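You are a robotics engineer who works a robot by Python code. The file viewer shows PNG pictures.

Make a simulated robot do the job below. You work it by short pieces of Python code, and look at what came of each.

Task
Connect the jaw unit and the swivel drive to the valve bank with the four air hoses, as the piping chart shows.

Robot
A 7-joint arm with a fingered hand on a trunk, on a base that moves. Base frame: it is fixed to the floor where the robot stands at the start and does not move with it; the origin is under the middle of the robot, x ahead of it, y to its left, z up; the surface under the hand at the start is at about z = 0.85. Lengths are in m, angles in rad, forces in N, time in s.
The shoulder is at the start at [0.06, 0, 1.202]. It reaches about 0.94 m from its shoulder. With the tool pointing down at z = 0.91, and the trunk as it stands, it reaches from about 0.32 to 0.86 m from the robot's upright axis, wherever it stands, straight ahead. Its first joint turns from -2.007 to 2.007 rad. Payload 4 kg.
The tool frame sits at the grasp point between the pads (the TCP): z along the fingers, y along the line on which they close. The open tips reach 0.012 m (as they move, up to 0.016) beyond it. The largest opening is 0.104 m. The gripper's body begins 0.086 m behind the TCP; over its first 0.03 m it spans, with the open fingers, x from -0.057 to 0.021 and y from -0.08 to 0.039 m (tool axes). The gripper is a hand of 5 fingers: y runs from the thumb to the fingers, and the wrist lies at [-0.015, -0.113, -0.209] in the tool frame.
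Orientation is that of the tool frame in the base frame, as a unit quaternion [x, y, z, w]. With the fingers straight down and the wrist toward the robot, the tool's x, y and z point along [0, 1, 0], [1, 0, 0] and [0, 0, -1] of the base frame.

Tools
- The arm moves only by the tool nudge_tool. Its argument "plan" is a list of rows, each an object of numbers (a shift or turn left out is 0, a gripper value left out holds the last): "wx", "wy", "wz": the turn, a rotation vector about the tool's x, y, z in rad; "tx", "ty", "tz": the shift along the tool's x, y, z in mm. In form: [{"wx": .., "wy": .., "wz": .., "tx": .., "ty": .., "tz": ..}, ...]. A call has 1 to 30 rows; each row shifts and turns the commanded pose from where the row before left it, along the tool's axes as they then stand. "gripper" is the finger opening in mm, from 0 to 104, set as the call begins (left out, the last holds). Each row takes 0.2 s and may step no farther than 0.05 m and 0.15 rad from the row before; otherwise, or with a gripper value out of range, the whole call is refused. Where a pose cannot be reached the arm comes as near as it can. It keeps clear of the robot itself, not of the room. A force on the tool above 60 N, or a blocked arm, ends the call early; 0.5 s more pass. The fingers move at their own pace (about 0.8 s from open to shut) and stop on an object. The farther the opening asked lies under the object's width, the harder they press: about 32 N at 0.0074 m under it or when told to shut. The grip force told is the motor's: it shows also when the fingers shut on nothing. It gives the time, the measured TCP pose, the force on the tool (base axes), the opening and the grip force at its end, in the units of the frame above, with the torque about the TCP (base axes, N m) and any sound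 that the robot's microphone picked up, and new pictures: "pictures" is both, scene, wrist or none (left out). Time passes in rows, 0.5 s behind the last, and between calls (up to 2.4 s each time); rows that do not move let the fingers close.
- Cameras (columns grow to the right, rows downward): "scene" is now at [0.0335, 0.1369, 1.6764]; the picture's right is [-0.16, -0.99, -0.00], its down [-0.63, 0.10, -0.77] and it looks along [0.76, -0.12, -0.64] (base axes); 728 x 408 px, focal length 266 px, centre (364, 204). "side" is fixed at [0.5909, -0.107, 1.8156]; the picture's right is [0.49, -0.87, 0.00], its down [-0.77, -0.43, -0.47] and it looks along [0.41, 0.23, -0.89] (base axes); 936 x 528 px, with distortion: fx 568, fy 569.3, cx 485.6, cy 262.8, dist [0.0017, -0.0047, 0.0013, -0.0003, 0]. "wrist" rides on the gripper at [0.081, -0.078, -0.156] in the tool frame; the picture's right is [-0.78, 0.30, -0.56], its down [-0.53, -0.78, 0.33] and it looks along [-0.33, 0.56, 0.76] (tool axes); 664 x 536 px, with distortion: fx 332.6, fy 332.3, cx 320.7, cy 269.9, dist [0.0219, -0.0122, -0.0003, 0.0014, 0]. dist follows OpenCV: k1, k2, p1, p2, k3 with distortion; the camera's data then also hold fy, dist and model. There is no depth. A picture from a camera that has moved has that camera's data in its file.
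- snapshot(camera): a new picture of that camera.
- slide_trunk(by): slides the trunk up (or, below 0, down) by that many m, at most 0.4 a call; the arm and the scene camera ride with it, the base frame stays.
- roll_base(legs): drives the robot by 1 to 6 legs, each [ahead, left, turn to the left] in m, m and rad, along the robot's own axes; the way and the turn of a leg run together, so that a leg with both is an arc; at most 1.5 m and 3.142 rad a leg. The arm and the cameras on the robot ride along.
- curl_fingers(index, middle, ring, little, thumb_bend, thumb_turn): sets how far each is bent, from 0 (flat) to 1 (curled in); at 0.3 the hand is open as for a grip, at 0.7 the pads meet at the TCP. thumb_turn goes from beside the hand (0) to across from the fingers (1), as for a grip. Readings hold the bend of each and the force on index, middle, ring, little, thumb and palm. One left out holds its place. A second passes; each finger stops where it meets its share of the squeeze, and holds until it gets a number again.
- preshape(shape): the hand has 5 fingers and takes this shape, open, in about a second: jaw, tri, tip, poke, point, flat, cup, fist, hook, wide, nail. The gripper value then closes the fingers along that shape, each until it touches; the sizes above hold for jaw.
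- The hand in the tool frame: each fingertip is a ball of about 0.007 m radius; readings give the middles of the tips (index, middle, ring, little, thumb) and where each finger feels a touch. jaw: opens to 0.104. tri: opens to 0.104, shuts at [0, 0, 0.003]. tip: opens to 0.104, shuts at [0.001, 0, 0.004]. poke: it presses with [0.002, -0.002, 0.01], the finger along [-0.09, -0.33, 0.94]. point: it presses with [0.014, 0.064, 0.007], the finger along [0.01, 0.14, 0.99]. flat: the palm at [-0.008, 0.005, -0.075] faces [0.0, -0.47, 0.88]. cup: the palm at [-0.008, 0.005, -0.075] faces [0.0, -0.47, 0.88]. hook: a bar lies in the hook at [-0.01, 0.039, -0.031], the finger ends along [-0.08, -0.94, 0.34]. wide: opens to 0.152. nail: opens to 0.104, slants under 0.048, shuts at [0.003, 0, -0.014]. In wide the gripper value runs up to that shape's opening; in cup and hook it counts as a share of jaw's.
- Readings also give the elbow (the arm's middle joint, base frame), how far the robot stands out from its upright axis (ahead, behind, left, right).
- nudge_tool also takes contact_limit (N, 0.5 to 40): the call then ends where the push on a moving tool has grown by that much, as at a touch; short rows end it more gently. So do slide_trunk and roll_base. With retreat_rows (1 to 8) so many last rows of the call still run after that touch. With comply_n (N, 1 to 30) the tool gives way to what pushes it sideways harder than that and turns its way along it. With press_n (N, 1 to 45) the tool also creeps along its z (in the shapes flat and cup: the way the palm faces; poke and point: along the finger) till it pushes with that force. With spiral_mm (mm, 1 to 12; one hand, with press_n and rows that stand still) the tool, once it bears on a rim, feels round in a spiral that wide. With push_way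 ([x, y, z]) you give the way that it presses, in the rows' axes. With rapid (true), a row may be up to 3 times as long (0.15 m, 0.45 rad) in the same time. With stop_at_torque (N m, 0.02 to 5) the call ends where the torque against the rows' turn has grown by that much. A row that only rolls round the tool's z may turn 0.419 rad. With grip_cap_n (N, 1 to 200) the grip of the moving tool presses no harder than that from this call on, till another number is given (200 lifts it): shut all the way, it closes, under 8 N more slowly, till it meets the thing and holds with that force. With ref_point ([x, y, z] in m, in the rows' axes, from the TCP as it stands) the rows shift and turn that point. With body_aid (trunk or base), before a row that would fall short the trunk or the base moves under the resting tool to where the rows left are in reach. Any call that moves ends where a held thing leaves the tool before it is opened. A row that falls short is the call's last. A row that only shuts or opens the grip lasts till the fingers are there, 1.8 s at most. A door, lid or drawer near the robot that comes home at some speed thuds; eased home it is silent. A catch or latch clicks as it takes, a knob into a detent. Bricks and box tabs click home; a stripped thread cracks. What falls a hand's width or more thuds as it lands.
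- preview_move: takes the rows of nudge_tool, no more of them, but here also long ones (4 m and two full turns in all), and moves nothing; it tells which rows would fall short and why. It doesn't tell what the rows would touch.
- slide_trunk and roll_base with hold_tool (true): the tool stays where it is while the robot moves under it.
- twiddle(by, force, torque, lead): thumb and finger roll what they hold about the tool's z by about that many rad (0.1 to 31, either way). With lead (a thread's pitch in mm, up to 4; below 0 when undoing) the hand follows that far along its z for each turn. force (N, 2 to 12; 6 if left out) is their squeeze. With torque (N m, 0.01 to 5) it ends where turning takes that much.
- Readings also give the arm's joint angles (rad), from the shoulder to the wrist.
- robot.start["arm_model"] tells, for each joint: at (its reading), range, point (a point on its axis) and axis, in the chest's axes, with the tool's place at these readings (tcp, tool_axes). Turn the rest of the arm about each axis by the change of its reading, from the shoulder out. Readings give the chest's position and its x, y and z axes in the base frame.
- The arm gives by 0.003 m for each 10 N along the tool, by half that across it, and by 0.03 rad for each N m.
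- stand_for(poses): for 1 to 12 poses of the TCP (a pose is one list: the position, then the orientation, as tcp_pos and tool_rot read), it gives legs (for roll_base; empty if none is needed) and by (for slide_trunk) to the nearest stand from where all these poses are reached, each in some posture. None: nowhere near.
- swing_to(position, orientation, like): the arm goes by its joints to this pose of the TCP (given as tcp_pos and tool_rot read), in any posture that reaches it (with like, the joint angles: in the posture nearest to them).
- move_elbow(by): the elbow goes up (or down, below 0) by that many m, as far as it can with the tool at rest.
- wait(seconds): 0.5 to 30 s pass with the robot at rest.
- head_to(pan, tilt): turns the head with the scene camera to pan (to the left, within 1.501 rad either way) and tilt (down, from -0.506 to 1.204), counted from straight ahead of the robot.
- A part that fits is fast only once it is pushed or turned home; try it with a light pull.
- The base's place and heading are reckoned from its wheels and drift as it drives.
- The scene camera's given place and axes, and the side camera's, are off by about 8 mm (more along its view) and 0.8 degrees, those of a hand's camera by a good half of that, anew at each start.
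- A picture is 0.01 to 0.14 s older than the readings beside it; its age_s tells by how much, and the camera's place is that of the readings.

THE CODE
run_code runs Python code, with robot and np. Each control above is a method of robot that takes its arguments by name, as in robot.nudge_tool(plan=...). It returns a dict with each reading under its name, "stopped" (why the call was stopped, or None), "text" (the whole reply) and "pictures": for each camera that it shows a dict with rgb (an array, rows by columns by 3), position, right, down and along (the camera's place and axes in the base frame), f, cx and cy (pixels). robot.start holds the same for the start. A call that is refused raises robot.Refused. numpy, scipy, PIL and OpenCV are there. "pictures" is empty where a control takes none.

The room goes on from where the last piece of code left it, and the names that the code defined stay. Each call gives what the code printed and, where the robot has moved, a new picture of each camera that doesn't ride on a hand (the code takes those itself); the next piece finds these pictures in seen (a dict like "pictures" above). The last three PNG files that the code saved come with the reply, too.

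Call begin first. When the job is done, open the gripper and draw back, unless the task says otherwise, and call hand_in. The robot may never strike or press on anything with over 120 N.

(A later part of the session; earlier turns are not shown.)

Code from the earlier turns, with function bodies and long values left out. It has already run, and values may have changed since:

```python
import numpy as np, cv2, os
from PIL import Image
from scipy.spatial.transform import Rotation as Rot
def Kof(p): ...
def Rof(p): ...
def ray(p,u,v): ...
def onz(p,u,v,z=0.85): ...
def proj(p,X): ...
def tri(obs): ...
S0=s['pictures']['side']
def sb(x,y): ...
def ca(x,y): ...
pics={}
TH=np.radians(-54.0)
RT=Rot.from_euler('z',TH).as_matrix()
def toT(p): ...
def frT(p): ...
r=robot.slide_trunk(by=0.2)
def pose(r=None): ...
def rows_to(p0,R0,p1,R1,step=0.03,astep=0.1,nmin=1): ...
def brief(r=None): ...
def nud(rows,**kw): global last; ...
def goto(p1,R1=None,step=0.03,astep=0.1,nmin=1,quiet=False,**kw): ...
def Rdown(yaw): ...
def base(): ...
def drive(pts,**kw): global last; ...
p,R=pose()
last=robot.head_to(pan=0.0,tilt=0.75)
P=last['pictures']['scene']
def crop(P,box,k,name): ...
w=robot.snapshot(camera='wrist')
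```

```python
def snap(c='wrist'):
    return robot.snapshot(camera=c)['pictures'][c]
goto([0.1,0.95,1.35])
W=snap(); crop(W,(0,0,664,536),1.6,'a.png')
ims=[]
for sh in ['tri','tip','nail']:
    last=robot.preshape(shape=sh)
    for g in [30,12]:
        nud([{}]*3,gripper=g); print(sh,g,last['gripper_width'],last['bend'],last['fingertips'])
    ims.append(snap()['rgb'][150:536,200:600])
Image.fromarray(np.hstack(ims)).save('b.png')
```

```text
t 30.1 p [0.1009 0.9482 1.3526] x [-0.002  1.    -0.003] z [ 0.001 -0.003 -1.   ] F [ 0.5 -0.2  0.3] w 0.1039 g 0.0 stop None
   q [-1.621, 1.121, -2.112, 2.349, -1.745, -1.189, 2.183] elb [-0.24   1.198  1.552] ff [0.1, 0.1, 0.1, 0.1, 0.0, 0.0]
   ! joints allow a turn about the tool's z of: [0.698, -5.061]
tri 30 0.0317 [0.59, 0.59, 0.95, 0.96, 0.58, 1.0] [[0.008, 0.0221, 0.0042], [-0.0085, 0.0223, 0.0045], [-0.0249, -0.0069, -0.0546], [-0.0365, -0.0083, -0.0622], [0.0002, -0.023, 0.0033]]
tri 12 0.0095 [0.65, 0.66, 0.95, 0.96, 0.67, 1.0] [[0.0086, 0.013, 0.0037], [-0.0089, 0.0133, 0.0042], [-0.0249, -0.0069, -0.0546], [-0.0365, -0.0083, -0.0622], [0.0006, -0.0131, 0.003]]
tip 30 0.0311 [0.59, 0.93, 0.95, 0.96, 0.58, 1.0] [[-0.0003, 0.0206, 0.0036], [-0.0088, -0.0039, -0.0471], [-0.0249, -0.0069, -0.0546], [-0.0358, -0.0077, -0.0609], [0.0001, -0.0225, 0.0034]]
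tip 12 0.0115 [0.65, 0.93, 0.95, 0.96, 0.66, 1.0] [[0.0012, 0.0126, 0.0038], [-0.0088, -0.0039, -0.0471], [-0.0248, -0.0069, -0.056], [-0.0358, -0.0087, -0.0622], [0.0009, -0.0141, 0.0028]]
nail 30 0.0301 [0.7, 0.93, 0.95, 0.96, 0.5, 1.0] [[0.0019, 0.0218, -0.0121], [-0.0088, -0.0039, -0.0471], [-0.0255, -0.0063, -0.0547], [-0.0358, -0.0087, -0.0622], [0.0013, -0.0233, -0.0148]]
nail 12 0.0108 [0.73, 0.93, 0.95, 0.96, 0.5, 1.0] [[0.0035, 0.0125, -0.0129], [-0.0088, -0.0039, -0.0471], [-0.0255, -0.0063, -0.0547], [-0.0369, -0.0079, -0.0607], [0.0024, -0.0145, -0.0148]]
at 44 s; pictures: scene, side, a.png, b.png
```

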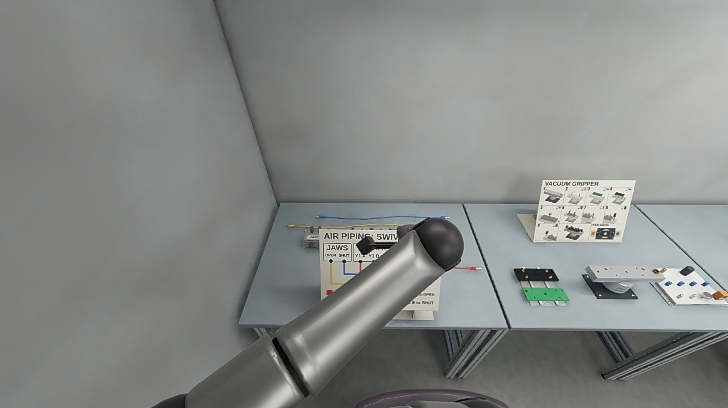

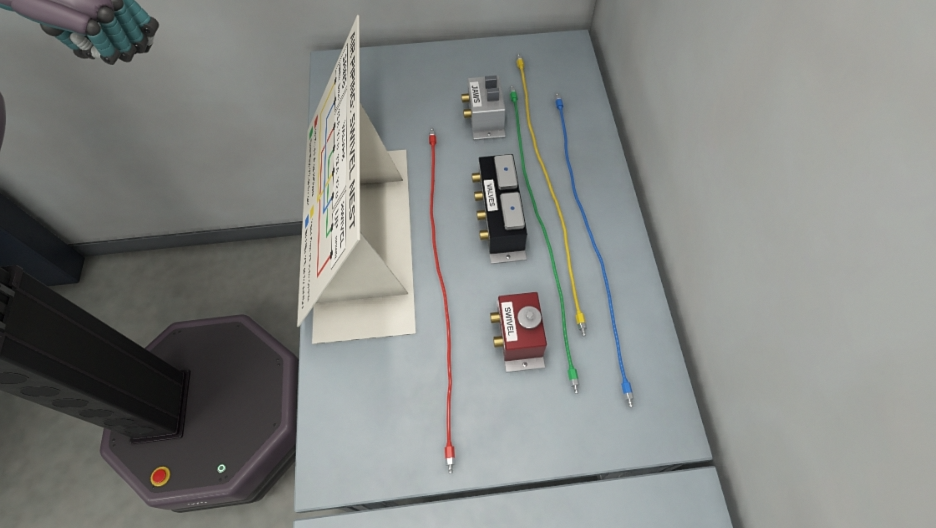

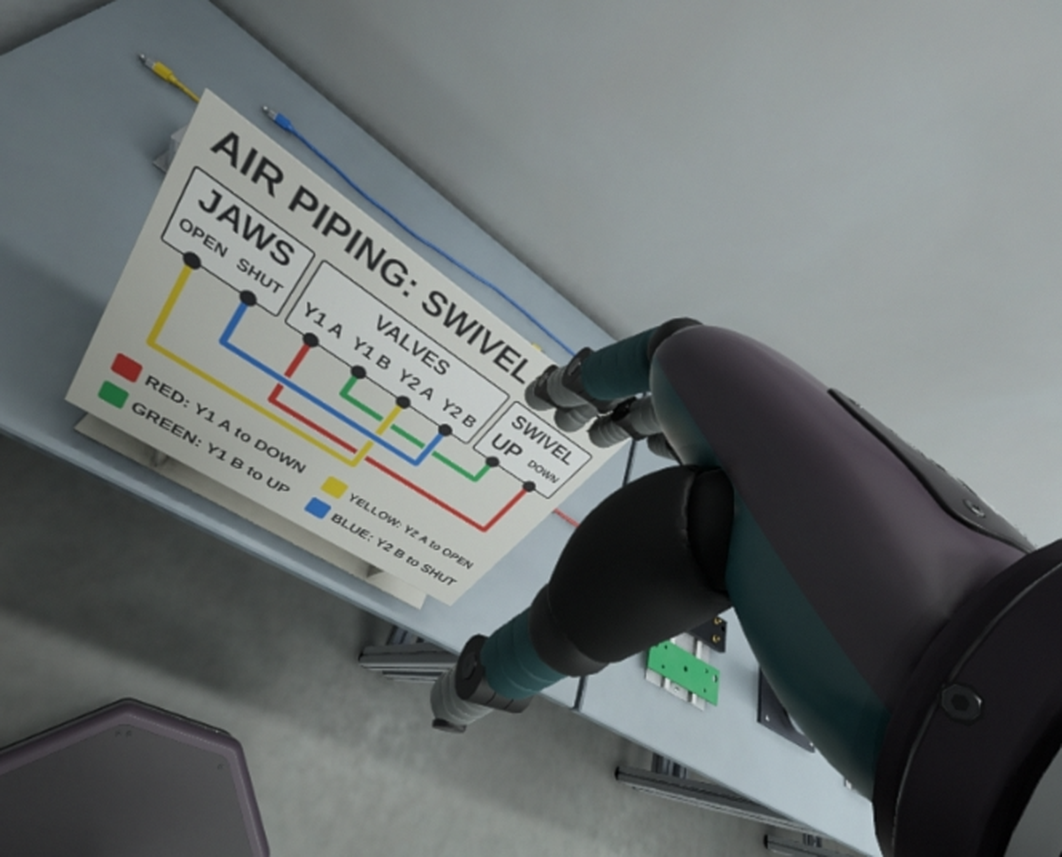

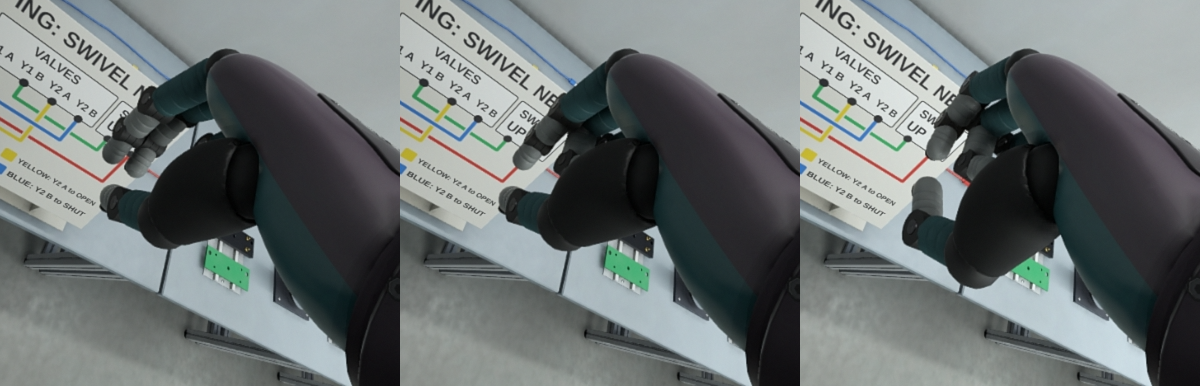

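```python
AM=robot.start['arm_model']
Q0=np.array(AM['at']);PT=np.array(AM['point']);AX=np.array(AM['axis']);AX/=np.linalg.norm(AX,axis=1)[:,None];RNG=np.array(AM['range'])
TCP0=np.array(AM['tcp']);R00=np.array(AM['tool_axes']).T
u_,_,v_=np.linalg.svd(R00);R00=u_@v_
def rod(a,t):
    K=np.array([[0,-a[2],a[1]],[a[2],0,-a[0]],[-a[1],a[0],0]]);return np.eye(3)+np.sin(t)*K+(1-np.cos(t))*K@K
def fk(q):
    R=np.eye(3);t=np.zeros(3);pts=[];axs=[]
    for i in range(7):
        pts.append(R@PT[i]+t);axs.append(R@AX[i])
        Ri=rod(AX[i],q[i]-Q0[i]); t=R@(PT[i]-Ri@PT[i])+t; R=R@Ri
    return R@TCP0+t,R@R00,np.array(pts),np.array(axs)
def chest(r=None):
    r=r or last
    return toT(r['chest position']), RT.T@np.array(r['chest axes']).T
def fkT(q,ch=None):
    c,Rc=ch or chest(); p,R,pts,axs=fk(q); return c+Rc@p,Rc@R,c+pts@Rc.T,axs@Rc.T
def ik(p,R,q,ch,it=60,pref=None):
    q=np.array(q,float)
    for k in range(it):
        pp,RR,pts,axs=fkT(q,ch)
        e=np.r_[p-pp,0.3*Rot.from_matrix(R@RR.T).as_rotvec()]
        J=np.vstack([np.cross(axs,pp-pts).T,0.3*axs.T])
        Jp=J.T@np.linalg.inv(J@J.T+1e-4*np.eye(6))
        dq=Jp@e
        if pref is not None and k<it-10: dq+=(np.eye(7)-Jp@J)@(pref-q)*0.2
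        elif np.linalg.norm(e)<1e-4: break
        dq*=min(1,0.4/max(1e-9,abs(dq).max()))
        q=np.clip(q+dq,RNG[:,0]+0.03,RNG[:,1]-0.03)
    return q,np.linalg.norm(e)
def chart_d(P):
    # distance of points to chart board (as a slab) 
    P=np.atleast_2d(P);a=np.array([0.169,0.94]);b=np.array([0.318,1.197])
    xz=P[:,[0,2]];t=np.clip((xz-a)@(b-a)/((b-a)@(b-a)),0,1);d=np.linalg.norm(xz-(a+t[:,None]*(b-a)),axis=1)
    dy=np.maximum(0,np.maximum(0.79-P[:,1],P[:,1]-1.21));return np.hypot(d,dy)
def clear(q,ch=None):
    p,R,pts,axs=fkT(q,ch)
    L=[(pts[1],pts[3],0.06),(pts[3],pts[5],0.045),(pts[5],p-R[:,2]*0.08,0.045),(p+R@[0.081,-0.078,-0.156],p+R@[0.09,-0.09,-0.18],0.025)]
    c=9;w=9
    for a,b,r_ in L:
        P=a+np.linspace(0,1,12)[:,None]*(b-a); c=min(c,chart_d(P).min()-r_); w=min(w,(0.82-P[:,0]).min()-r_,(1.56-P[:,1]).min()-r_)
    return round(float(c),3),round(float(w),3)
print(fkT(last['joint angles'])[0],pose()[0],fkT(last['joint angles'])[2][3],toT(last['elbow']))
rng=np.random.default_rng(0)
def sols(p,R,ch,n=25):
    out=[]
    for i in range(n):
        q0=rng.uniform(RNG[:,0],RNG[:,1])*0.7; q0[1]=abs(q0[1]);q0[3]=1.5;q0[2]*=0.4
        q,e=ik(np.array(p),R,q0,ch,pref=np.array([0,0.8,0,1.5,0,0,0]),it=50)
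        if e<1e-3 and not any(abs(q-o).max()<0.3 for o in out): out.append(q)
    return out
ch=(np.array([-0.05,1.0,1.40]),np.eye(3))
for name,p,yaw in [('insA v',[0.45,1.02,0.89],0),('insB v',[0.45,1.02,0.89],180),('pick nat',[0.41,1.22,0.865],90),('pick rev',[0.41,0.8,0.865],-90),('insA j',[0.45,1.3,0.89],0),('insA s',[0.45,0.75,0.89],0)]:
    print(name)
    for q in sols(p,Rdown(yaw),ch,12): print('  ',q.round(2),clear(q,ch),fkT(q,ch)[2][3].round(2))
```

```text
[0.0989 0.9492 1.3518] [0.1009 0.948  1.3526] [-0.2425  1.2005  1.5514] [-0.2398  1.1982  1.552 ]
insA v
   [ 0.05  1.55  0.46  1.39  1.64 -1.11 -0.25] (0.045, 0.255) [0.36 0.98 1.41]
   [-0.96  1.81 -0.92  1.39 -2.28 -0.73 -1.51] (-0.034, 0.22) [0.2  1.28 1.32]
   [-0.81  1.66 -0.69  1.39  0.38  0.6   1.91] (-0.004, 0.246) [0.25 1.25 1.37]
insB v
   [-0.13  1.57 -0.46  1.31 -1.62 -1.1   0.36] (0.06, 0.31) [0.36 1.05 1.4 ]
   [ 0.85  1.84  0.97  1.31  2.26 -0.73  1.58] (-0.02, 0.31) [0.23 0.75 1.31]
   [ 0.7   1.68  0.71  1.31 -0.35  0.6  -1.86] (0.019, 0.31) [0.28 0.78 1.36]
pick nat
   [-0.58  1.5   0.03  1.63  0.63 -0.66 -0.06] (-0.041, 0.225) [0.3  1.19 1.42]
   [-0.02  1.69  0.6   1.63 -2.62  0.99  2.41] (-0.037, 0.225) [0.36 1.01 1.36]
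pick rev
   [ 0.71  1.84  0.83  0.86  1.96 -1.48  0.1 ] (0.003, 0.252) [0.26 0.78 1.31]
   [-0.09  1.93 -1.05  0.86 -2.09 -1.43 -0.67] (0.022, 0.252) [0.34 1.03 1.28]
   [ 0.12  1.73 -0.48  0.86  0.37  1.25  2.69] (0.063, 0.252) [0.35 0.96 1.34]
insA j
   [-0.91  1.75 -0.42  0.63  0.02  1.27  2.44] (0.083, 0.102) [0.22 1.27 1.34]
   [-0.48  1.87  0.97  0.63  1.62 -1.57 -0.38] (0.008, 0.102) [0.31 1.15 1.3 ]
insA s
   [-0.25  1.7  -0.76  1.38  0.56  0.27  1.3 ] (0.033, 0.255) [0.35 1.09 1.35]
   [ 0.46  1.49  0.19  1.38  1.48 -0.76 -0.49] (0.034, 0.255) [0.32 0.85 1.43]
   [-0.34  1.81 -0.91  1.38 -2.12 -0.37 -2.15] (0.018, 0.255) [0.33 1.12 1.32]
at 44 s; pictures: none, as the robot has not moved
```

```python
last=robot.preshape(shape='tri')
def quat(R): return [float(x) for x in Rot.from_matrix(RT@R).as_quat()]
def best_q(p,R,ch=None,q0=None,pref=None):
    ch=ch or chest()
    pref=np.array([0,0.8,0,1.5,0,0,0.]) if pref is None else pref
    q=np.array(q0 if q0 is not None else last['joint angles'],float)
    # maximise elbow height along the null space
    p=np.array(p,float)
    q,e=ik(p,R,q,ch)
    for k in range(60):
        pp,RR,pts,axs=fkT(q,ch);J=np.vstack([np.cross(axs,pp-pts).T,0.3*axs.T]);n=np.linalg.svd(J)[2][-1]
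        g=np.cross(axs[:3],pts[3]-pts[:3])[:,2]@n[:3]
        if abs(g)<1e-3:break
        q2,e2=ik(p,R,q+n*np.clip(g*3,-0.15,0.15),ch,it=10)
        if e2>1e-3:break
        q,e=q2,e2
    return q,e
def swing(p,R,like):
    global last
    last=robot.swing_to(position=[float(x) for x in frT(p)],orientation=quat(R),like=[float(x) for x in like]);brief()
pt=np.array([0.22,0.78,1.3]);Rt=Rdown(20)
q,e=best_q(pt,Rt,q0=[0,0.8,0,1.6,1.5,-1,0]);print(q,e,clear(q))
swing(pt,Rt,q)
p,R=pose()
print(robot.preview_move(plan=rows_to(p,R,p+[0,0,-0.05],Rdown(60),step=1,astep=3)))
```

```text
[ 0.0516  0.3518  0.0462  1.897   2.2716 -0.8515 -1.3471] 5.327108265131072e-05 (0.163, 0.521)
t 51.2 p [0.2205 0.7796 1.3   ] x [ 0.941  0.339 -0.002] z [-0.003  0.    -1.   ] F [-0.4  0.4 -0.3] w 0.1025 g 0.1 stop None
   q [0.038, 0.349, 0.04, 1.904, 2.271, -0.853, -1.337] elb [-0.109  0.876  1.73 ] ff [0.0, 0.1, 0.0, 0.1, 0.0, 0.0]
{'stopped': None, 'text': 'every row is in reach\nfingertips at the last pose, as now bent (base frame): [[0.775, 0.225, 1.247], [0.758, 0.221, 1.246], [0.735, 0.285, 1.305], [0.723, 0.284, 1.311], [0.754, 0.34, 1.248]]', 'every row is in reach': '', 'fingertips at the last pose, as now bent (base frame)': [[0.775, 0.225, 1.247], [0.758, 0.221, 1.246], [0.735, 0.285, 1.305], [0.723, 0.284, 1.311], [0.754, 0.34, 1.248]], 'pictures': {}}
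at 51 s; pictures: scene, side
```

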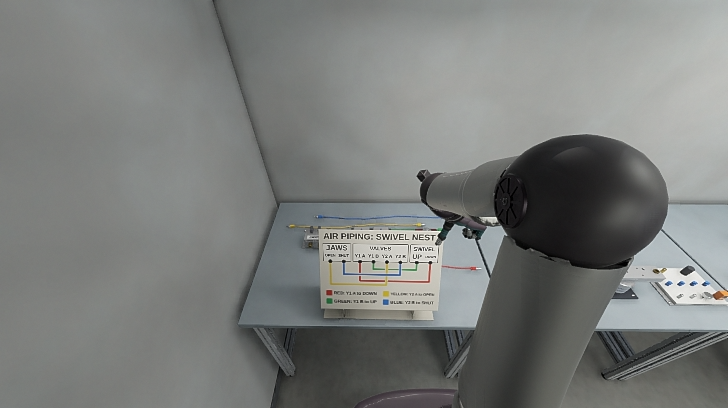

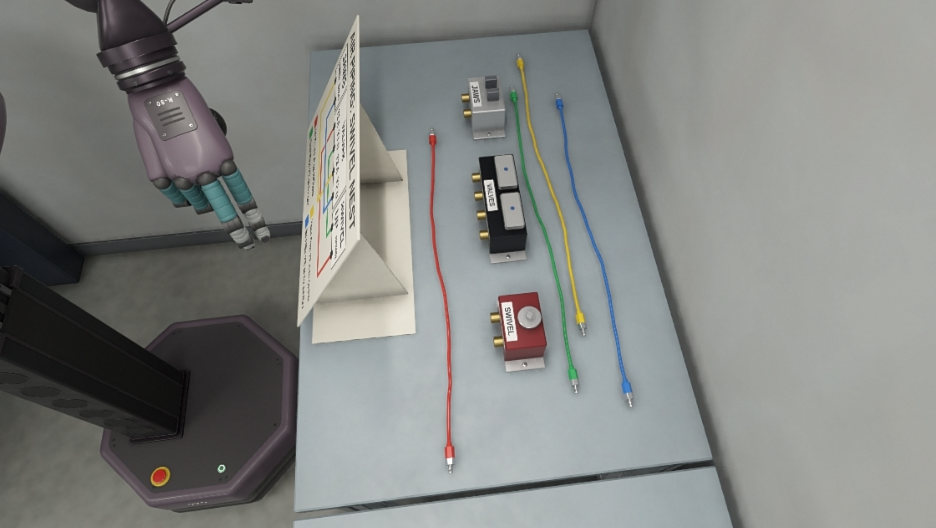

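```python
drive([(-0.05,0.88)])
last=robot.head_to(pan=0.0,tilt=1.1)
W=snap(); crop(W,(0,0,664,536),1.6,'a.png')
print(last['stands out'])
```

```text
base [-0.0629  0.8841  0.0085]
t 53.4 p [0.4439 0.7778 1.2985] x [ 0.94   0.341 -0.004] z [-0.004 -0.001 -1.   ] F [-0.3 -0.3 -0.5] w 0.1025 g 0.0 stop None
   q [0.038, 0.349, 0.04, 1.904, 2.271, -0.855, -1.339] elb [0.12  0.875 1.733] ff [0.1, 0.0, 0.0, 0.0, 0.0, 0.0]
[0.542, 0.276, 0.276, 0.276]
at 55 s; pictures: scene, side, a.png
```

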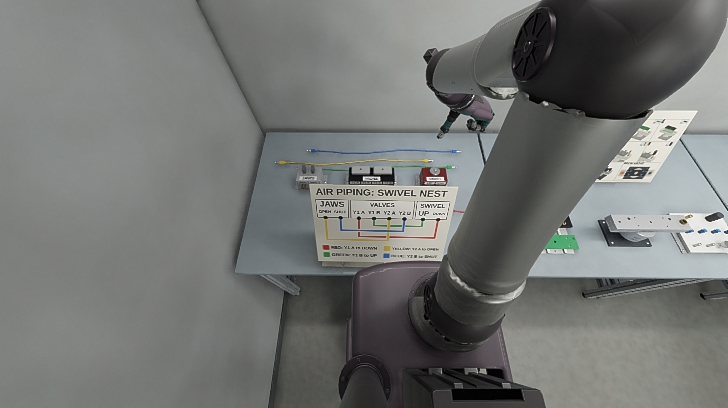

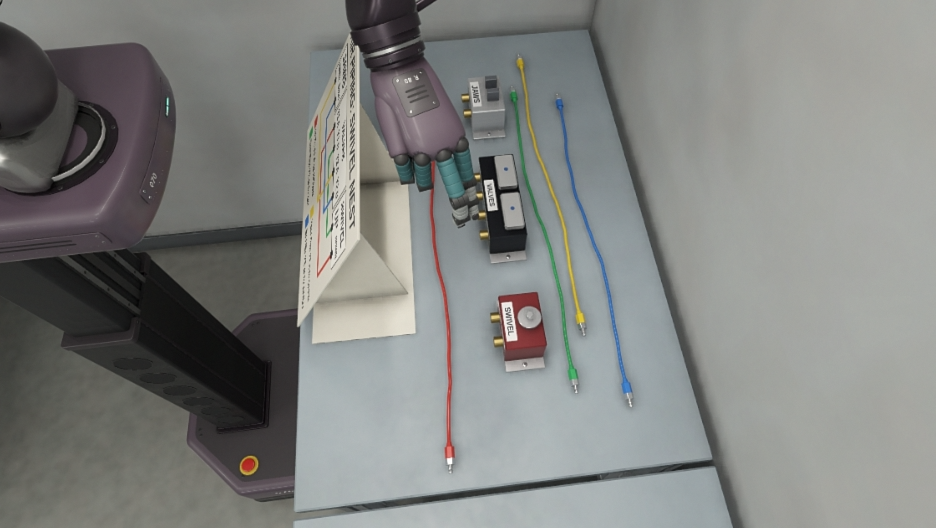

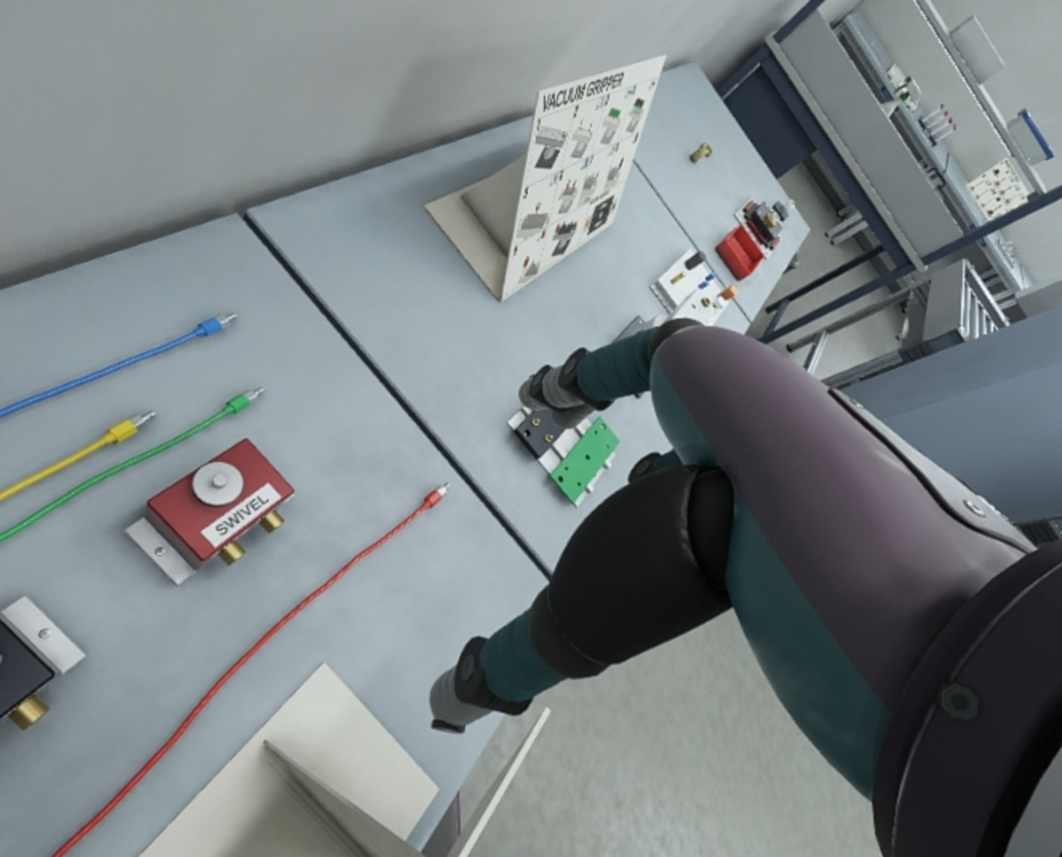

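```python
SS=seen['side'];CC=seen['scene']
print('chest front',toT(onz(SS,168,100,1.30)),toT(onz(SS,175,115,1.25)),toT(onz(CC,400,265,1.30)))
for z in (0.2,0.3): print('col',toT(onz(SS,265,425,z)),toT(onz(SS,270,365,z)),'basecorner',toT(onz(SS,190,415,z)),toT(onz(SS,250,492,z)))
for z in (1.0,1.1,1.2): print('coltop',toT(onz(SS,150,255,z)),toT(onz(SS,110,300,z)))
drive([(0.04,0.9)],contact_limit=10)
```

```text
chest front [0.1122 0.9503 1.3   ] [0.0937 0.9745 1.25  ] [0.0829 0.9606 1.3   ]
col [-0.137   0.8251  0.2   ] [-0.1329  0.9983  0.2   ] basecorner [-0.3483  0.8786  0.2   ] [-0.166   0.6536  0.2   ]
col [-0.1017  0.7998  0.3   ] [-0.0978  0.9622  0.3   ] basecorner [-0.2999  0.8499  0.3   ] [-0.1288  0.6388  0.3   ]
coltop [-0.0572  0.9208  1.    ] [-0.1072  0.8463  1.    ]
coltop [0.003  0.8588 1.1   ] [-0.0408  0.7934  1.1   ]
coltop [0.0632 0.7968 1.2   ] [0.0255 0.7405 1.2   ]
base [0.0408 0.8995 0.0035]
t 57.5 p [0.5442 0.7951 1.2989] x [ 0.94   0.341 -0.002] z [-0.003  0.    -1.   ] F [-0.1  0.7 -1. ] w 0.1025 g 0.1 stop None
   q [0.038, 0.347, 0.038, 1.906, 2.269, -0.853, -1.337] elb [0.218 0.893 1.73 ] ff [0.0, 0.0, 0.1, 0.0, 0.0, 0.0]
at 57 s; pictures: scene, side
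```

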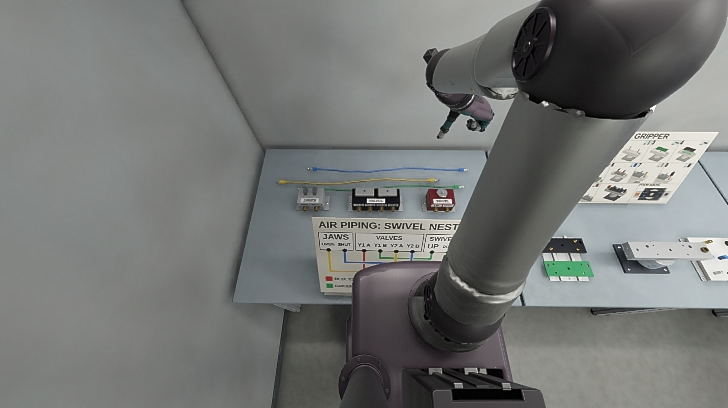

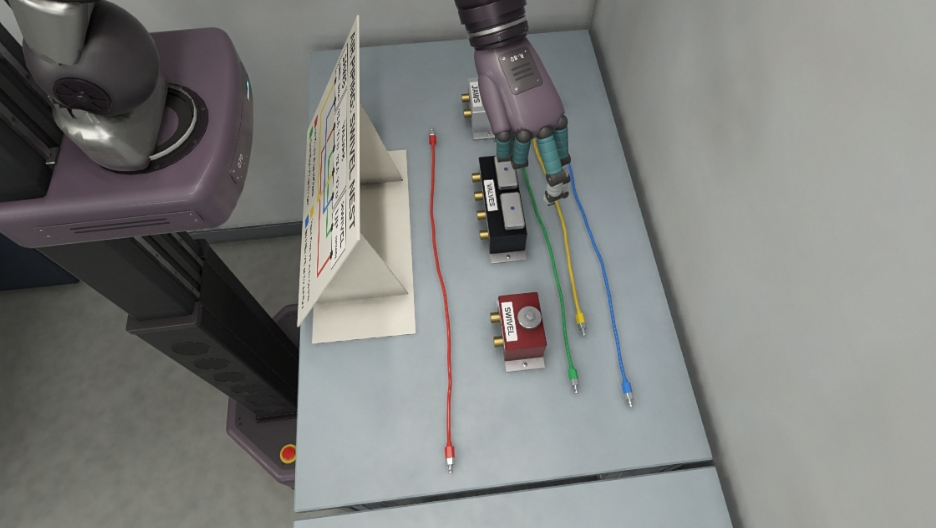

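```python
nud([{}]*2,gripper=30)
VIEWS=[]
def view(tag=None):
    W=snap(); W=dict(W); W['pose']=pose(); W['base']=base(); VIEWS.append(W); return W
def go(p,R=None,**kw):
    goto(p,R,**kw); print('   clear',clear(last['joint angles']))
go([0.55,0.76,1.08],Rdown(0)); view()
go([0.55,0.72,1.0],Rdown(45)); view()
go([0.56,0.70,1.0],Rdown(90)); view()
Image.fromarray(np.hstack([v['rgb'] for v in VIEWS[-3:]])).save('a.png')
```

```text
t 61.7 p [0.5493 0.7606 1.0803] x [ 1. -0.  0.] z [ 0.  0. -1.] F [ 0.7 -0.7 -0.3] w 0.0299 g 0.0 stop None
   q [-0.021, 0.949, -0.099, 1.754, 2.136, -0.686, -0.726] elb [0.384 0.902 1.603] ff [0.1, 0.0, 0.0, 0.0, 0.0, 0.1]
   ! joints allow a turn about the tool's z of: [4.712, -0.524]
   clear (0.179, 0.157)
t 64.1 p [0.5502 0.7183 1.0005] x [0.706 0.708 0.   ] z [ 0.  0. -1.] F [ 0.2 -0.9 -0.1] w 0.0299 g 0.1 stop None
   q [0.192, 1.119, -0.119, 1.855, 0.539, -0.449, 0.012] elb [0.409 0.839 1.554] ff [0.0, 0.0, 0.0, 0.0, 0.1, 0.1]
   ! joints allow a turn about the tool's z of: [0.349, -1.047]
   clear (0.095, 0.226)
t 67.0 p [0.5606 0.7006 0.9999] x [ 0.     1.    -0.002] z [ 0.006 -0.002 -1.   ] F [-0.1  1.3  0.6] w 0.0299 g 0.1 stop None
   q [0.761, 1.159, 0.25, 1.758, -0.592, -0.328, -0.105] elb [0.33  0.676 1.545] ff [0.1, 0.0, 0.0, 0.1, 0.0, 0.0]
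   ! joints allow a turn about the tool's z of: [1.047, -3.142]
   clear (0.116, 0.217)
at 67 s; pictures: scene, side, a.png
```

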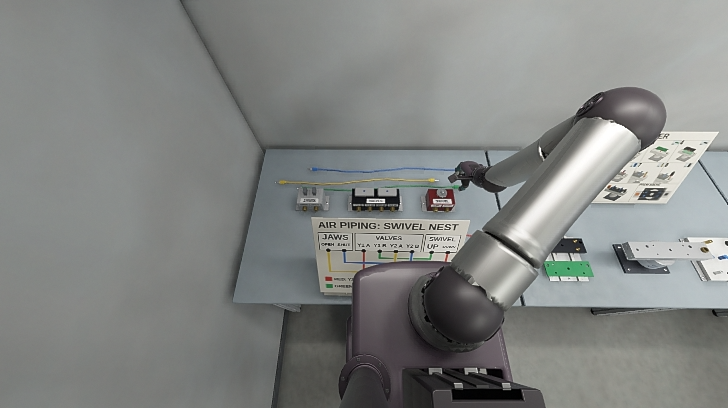

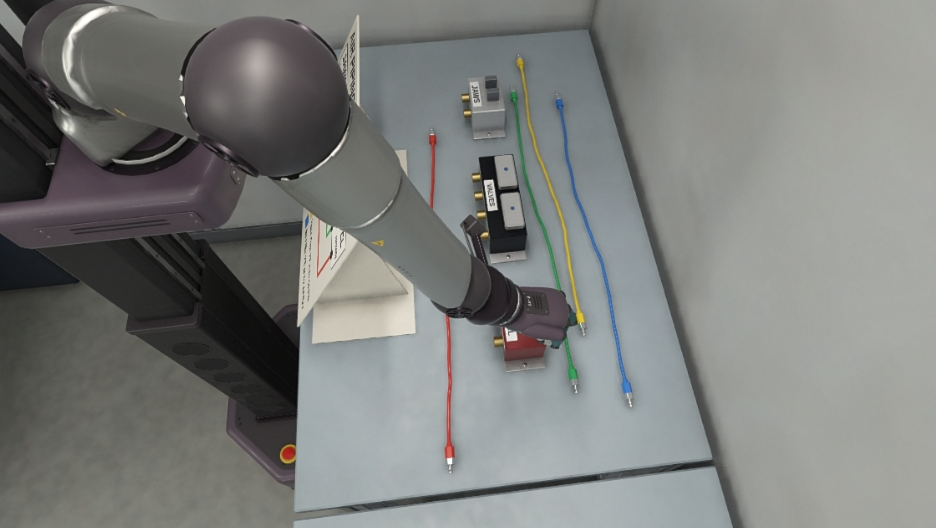

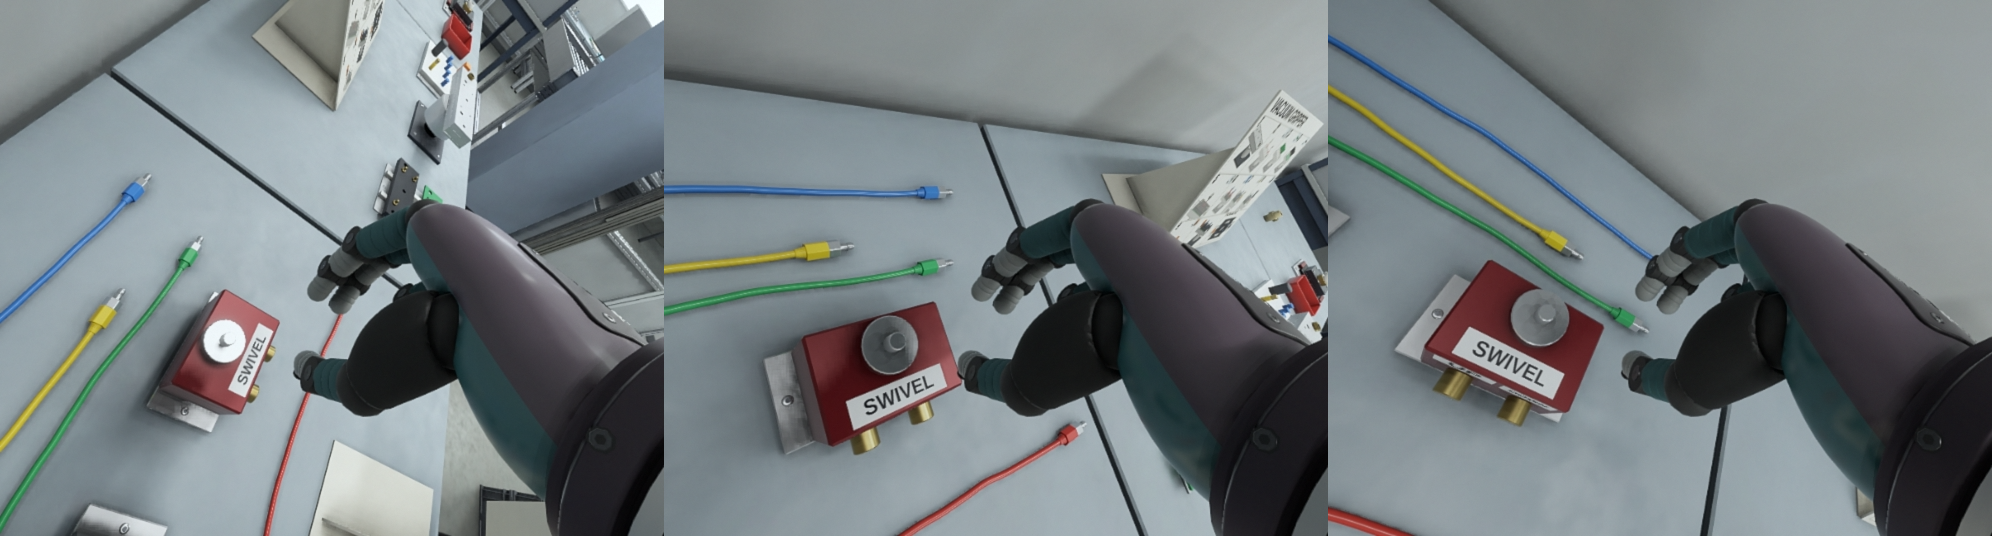

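```python
go([0.52,0.68,1.0],Rdown(135)); view()
go([0.46,0.70,0.97],Rdown(170)); view()
go([0.49,0.95,0.99],Rdown(180)); view()
Image.fromarray(np.hstack([v['rgb'] for v in VIEWS[-3:]])).save('a.png')
```

```text
t 69.1 p [0.5193 0.6803 1.0002] x [-0.708  0.706  0.003] z [-0.002  0.002 -1.   ] F [ 0.  -0.3  0. ] w 0.03 g 0.1 stop None
   q [1.47, 1.707, 1.136, 1.529, -1.084, 0.698, -1.058] elb [0.138 0.556 1.358] ff [0.1, 0.1, 0.1, 0.0, 0.1, 0.0]
   ! joints allow a turn about the tool's z of: [0.349, -2.443]
   clear (0.107, 0.257)
t 71.0 p [0.4599 0.7011 0.9709] x [-0.984  0.177 -0.002] z [ 0.003  0.003 -1.   ] F [ 0.1  0.7 -0.5] w 0.03 g 0.0 stop None
   q [1.459, 1.799, 1.147, 1.452, -1.04, 1.065, -1.649] elb [0.135 0.557 1.33 ] ff [0.1, 0.0, 0.0, 0.0, 0.0, 0.1]
   ! joints allow a turn about the tool's z of: [0.873, -2.094]
   clear (0.144, 0.317)
t 73.4 p [0.4908 0.9477 0.9899] x [-1.    -0.004  0.006] z [-0.006 -0.005 -1.   ] F [-0.2  0.8 -0.2] w 0.03 g 0.0 stop None
   q [1.009, 1.758, 1.121, 1.709, -1.203, 0.784, -1.145] elb [0.283 0.607 1.336] ff [0.0, 0.0, 0.1, 0.1, 0.0, 0.0]
   ! joints allow a turn about the tool's z of: [0.349, -2.618]
   clear (0.063, 0.268)
at 73 s; pictures: scene, side, a.png
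```

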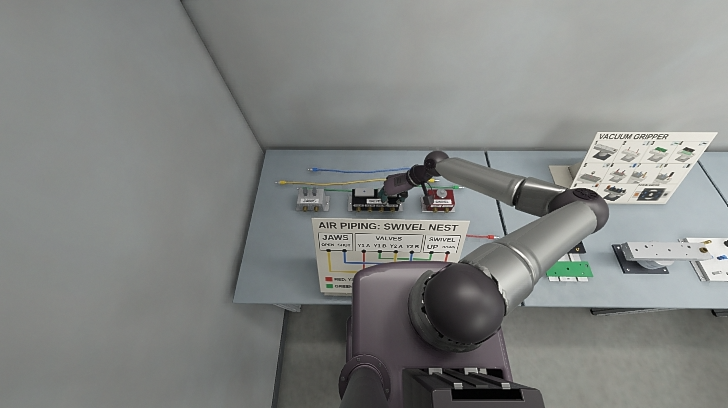

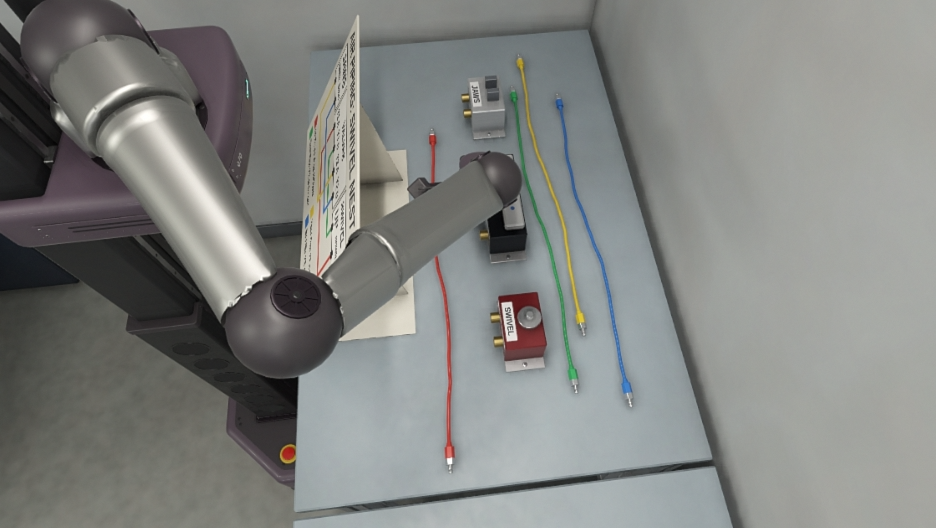

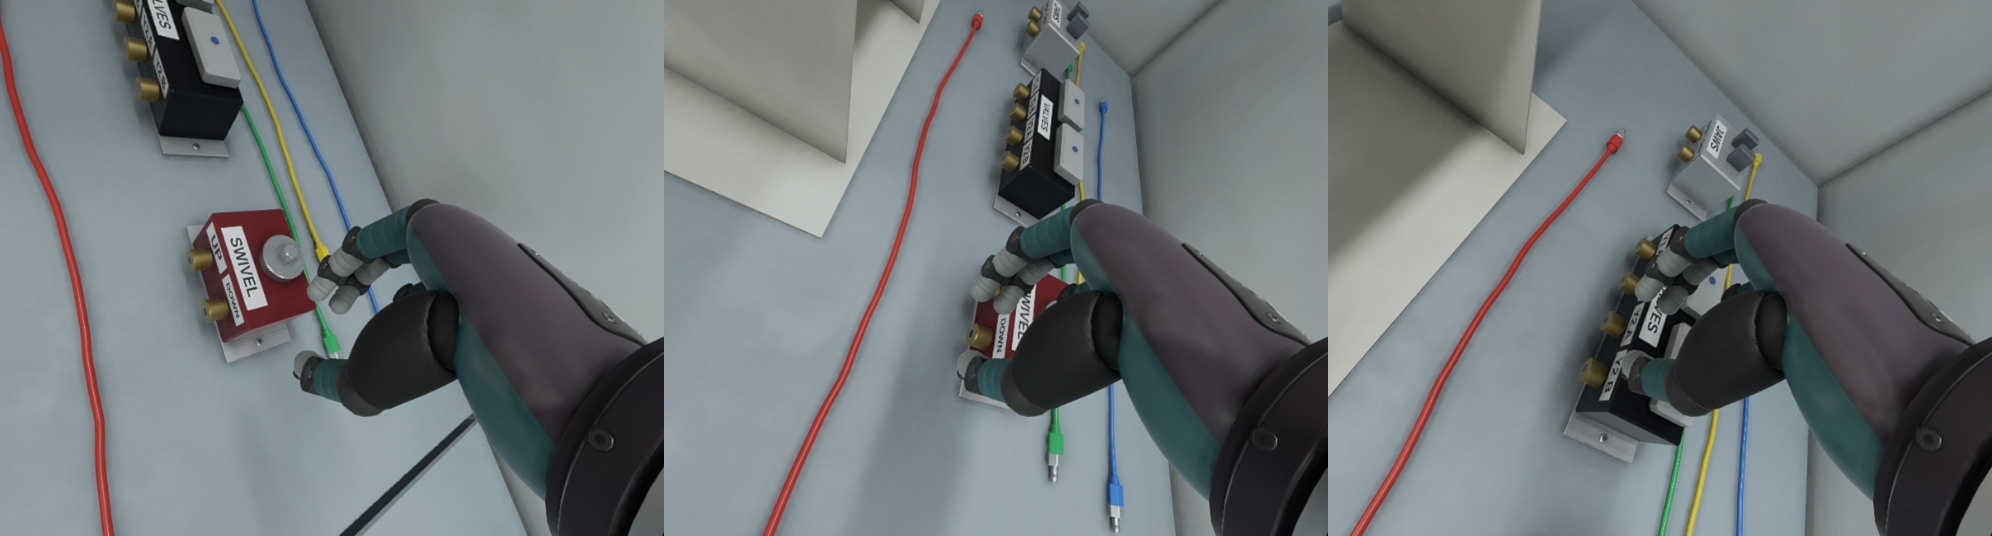

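```python
def elbow_up(by=0.3):
    global last
    last=robot.move_elbow(by=by); brief(); print('   clear',clear(last['joint angles']))
elbow_up()
def safe(p1,R1=None,step=0.025,astep=0.1,chunk=5,minc=0.035,**kw):
    p0,R0=pose()
    if R1 is None:R1=R0
    rows=rows_to(p0,R0,p1,R1,step,astep); n=len(rows); cs=[]
    rv=Rot.from_matrix(R0.T@R1).as_rotvec();p1=np.array(p1,float)
    k=int(np.ceil(n/chunk))
    for i in range(1,k+1):
        goto(p0+(p1-p0)*i/k,R0@Rot.from_rotvec(rv*i/k).as_matrix(),step=step,astep=astep,quiet=True,**kw)
        c=clear(last['joint angles']);cs.append(c)
        if last['stopped'] or min(c)<minc: print('HALT',c);brief();return False
    brief();print('   clear',cs);return True
safe([0.52,1.02,1.0],Rdown(150)); view()
Image.fromarray(np.hstack([v['rgb'] for v in VIEWS[-1:]])).resize((1328,1072),Image.LANCZOS).save('a.png')
```

```text
t 76.1 p [0.4903 0.9494 0.9889] x [-1.    -0.003  0.006] z [-0.006 -0.005 -1.   ] F [ 0.1 -0.9 -0.6] w 0.03 g 0.0 stop None
   q [0.346, 1.196, 0.234, 1.71, 0.81, 0.569, -2.571] elb [0.405 0.786 1.53 ] ff [0.1, 0.0, 0.0, 0.0, 0.0, 0.0]
   ! out of reach, approached as far as the arm can: row 1
   clear (0.062, 0.268)
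t 78.6 p [0.5197 1.0202 0.9993] x [-0.869  0.495  0.01 ] z [-0.006  0.009 -1.   ] F [-0.5 -0.1  0.3] w 0.03 g 0.1 stop None
   q [0.641, 1.396, 0.777, 1.843, 1.107, -0.122, -2.632] elb [0.374 0.693 1.459] ff [0.0, 0.0, 0.0, 0.1, 0.0, 0.1]
   ! joints allow a turn about the tool's z of: [0.524, -2.967]
   clear [(0.054, 0.271), (0.056, 0.255)]
at 79 s; pictures: scene, side, a.png
```

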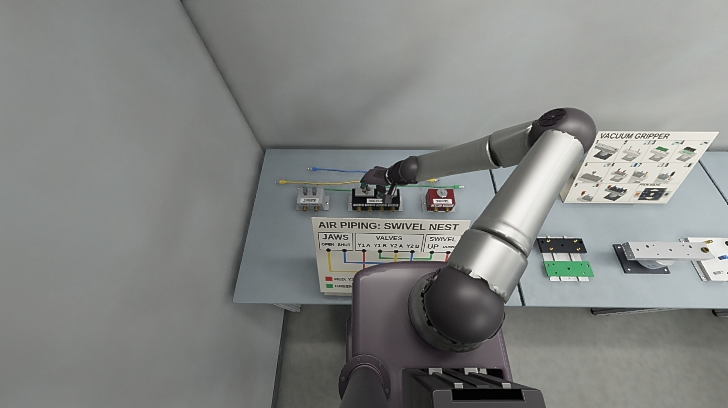

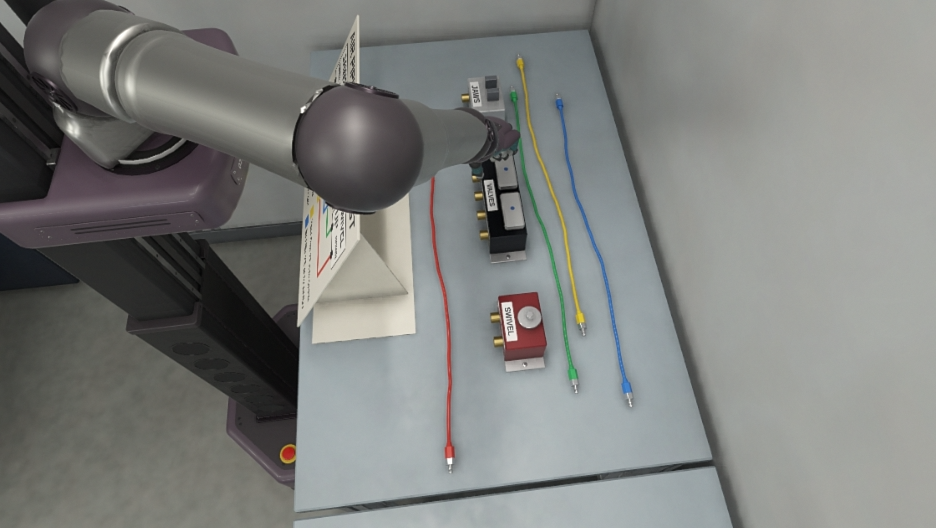

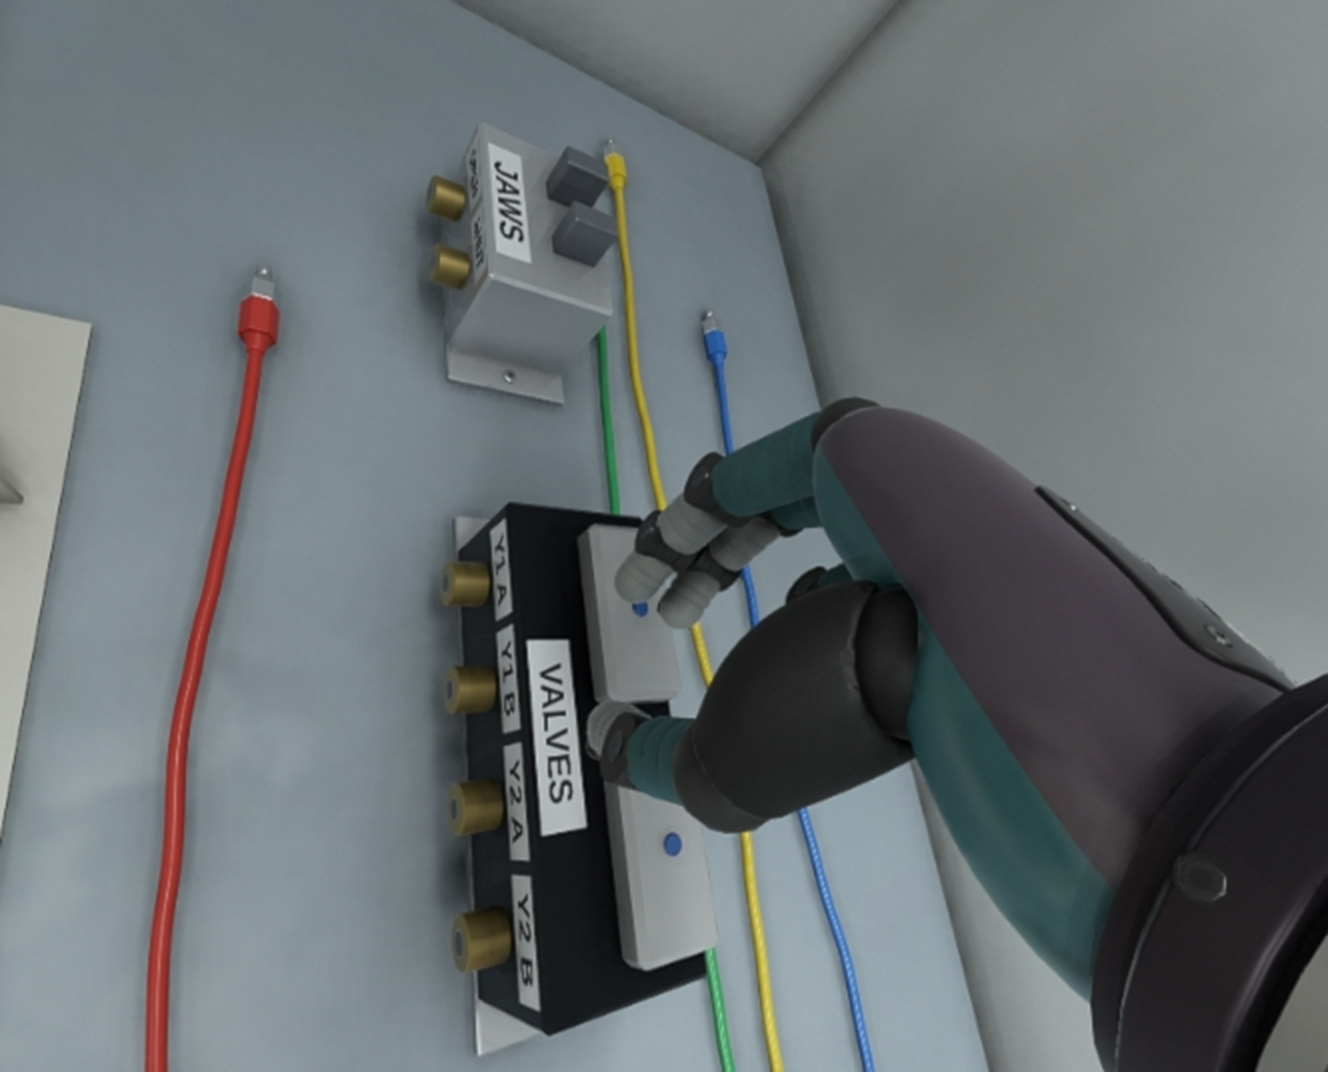

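```python
def camT(P):
    Q=dict(P); Q['position']=toT(P['position']);
    for k in('right','down','along'):Q[k]=toT(P[k])
    return Q
# nominal hand-eye
HE=[]
for V in VIEWS:
    p,R=V['pose'];C=camT(V);HE.append(np.r_[R.T@(C['position']-p),Rot.from_matrix(R.T@Rof(C)).as_rotvec()])
HE=np.array(HE);print(HE.mean(0),HE.std(0));HE0=HE.mean(0);HEc=HE0.copy()
def wcam(V,he=None):
    he=HEc if he is None else he
    # tool pose from the picture's own camera data
    C=camT(V);Rt=Rof(C)@Rot.from_rotvec(HE0[3:]).as_matrix().T;pt=C['position']-Rt@HE0[:3]
    Rc=Rt@Rot.from_rotvec(he[3:]).as_matrix()
    Q=dict(V);Q['position']=pt+Rt@he[:3];Q['right'],Q['down'],Q['along']=Rc.T;Q['tool']=(pt,Rt);return Q
def ortho(C,c,hx,hy,res=0.0004,ax=None):
    # picture: up=+X, left=+Y
    xs=np.arange(hx,-hx-1e-9,-res);ys=np.arange(hy,-hy-1e-9,-res)
    a,b=ax if ax is not None else (np.array([1.,0,0]),np.array([0,1.,0]))
    G=np.array(c)+xs[:,None,None]*a+ys[None,:,None]*b
    uv=proj(C,G.reshape(-1,3)).reshape(len(xs),len(ys),2).astype(np.float32)
    return cv2.remap(C['rgb'],uv[...,0],uv[...,1],cv2.INTER_CUBIC)
A,B,Cc,D=[wcam(VIEWS[i]) for i in (0,1,2,3)]
print(tri([(A,185,412),(B,788-664,401),(Cc,1438-1328,314)]))
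print(tri([(A,226,342),(B,896-664,343),(Cc,1546-1328,314),(D,287,252)]))
print(tri([(B,847-664,402),(Cc,1469-1328,324),(D,224,226)]))
ims=[ortho(wcam(V),[0.535,0.77,0.93],0.06,0.09) for V in VIEWS[:5]]+[ortho(wcam(V),[0.535,1.02,0.93],0.06,0.09) for V in VIEWS[3:7]]
Image.fromarray(np.vstack([np.hstack(ims[i:i+3]) for i in (0,3,6)])).save('a.png')
```

```text
[ 0.0813 -0.0773 -0.1554 -0.6743  0.6728  2.5063] [0.001  0.0011 0.0008 0.0009 0.0011 0.0007]
(array([0.5503, 0.8043, 0.8666]), [0.0002, 0.0006, 0.0005])
(array([0.5617, 0.7478, 0.9404]), [0.0008, 0.0018, 0.001, 0.0025])
(array([0.5347, 0.7832, 0.9175]), [0.0052, 0.0058, 0.0098])
at 79 s; pictures: a.png
```

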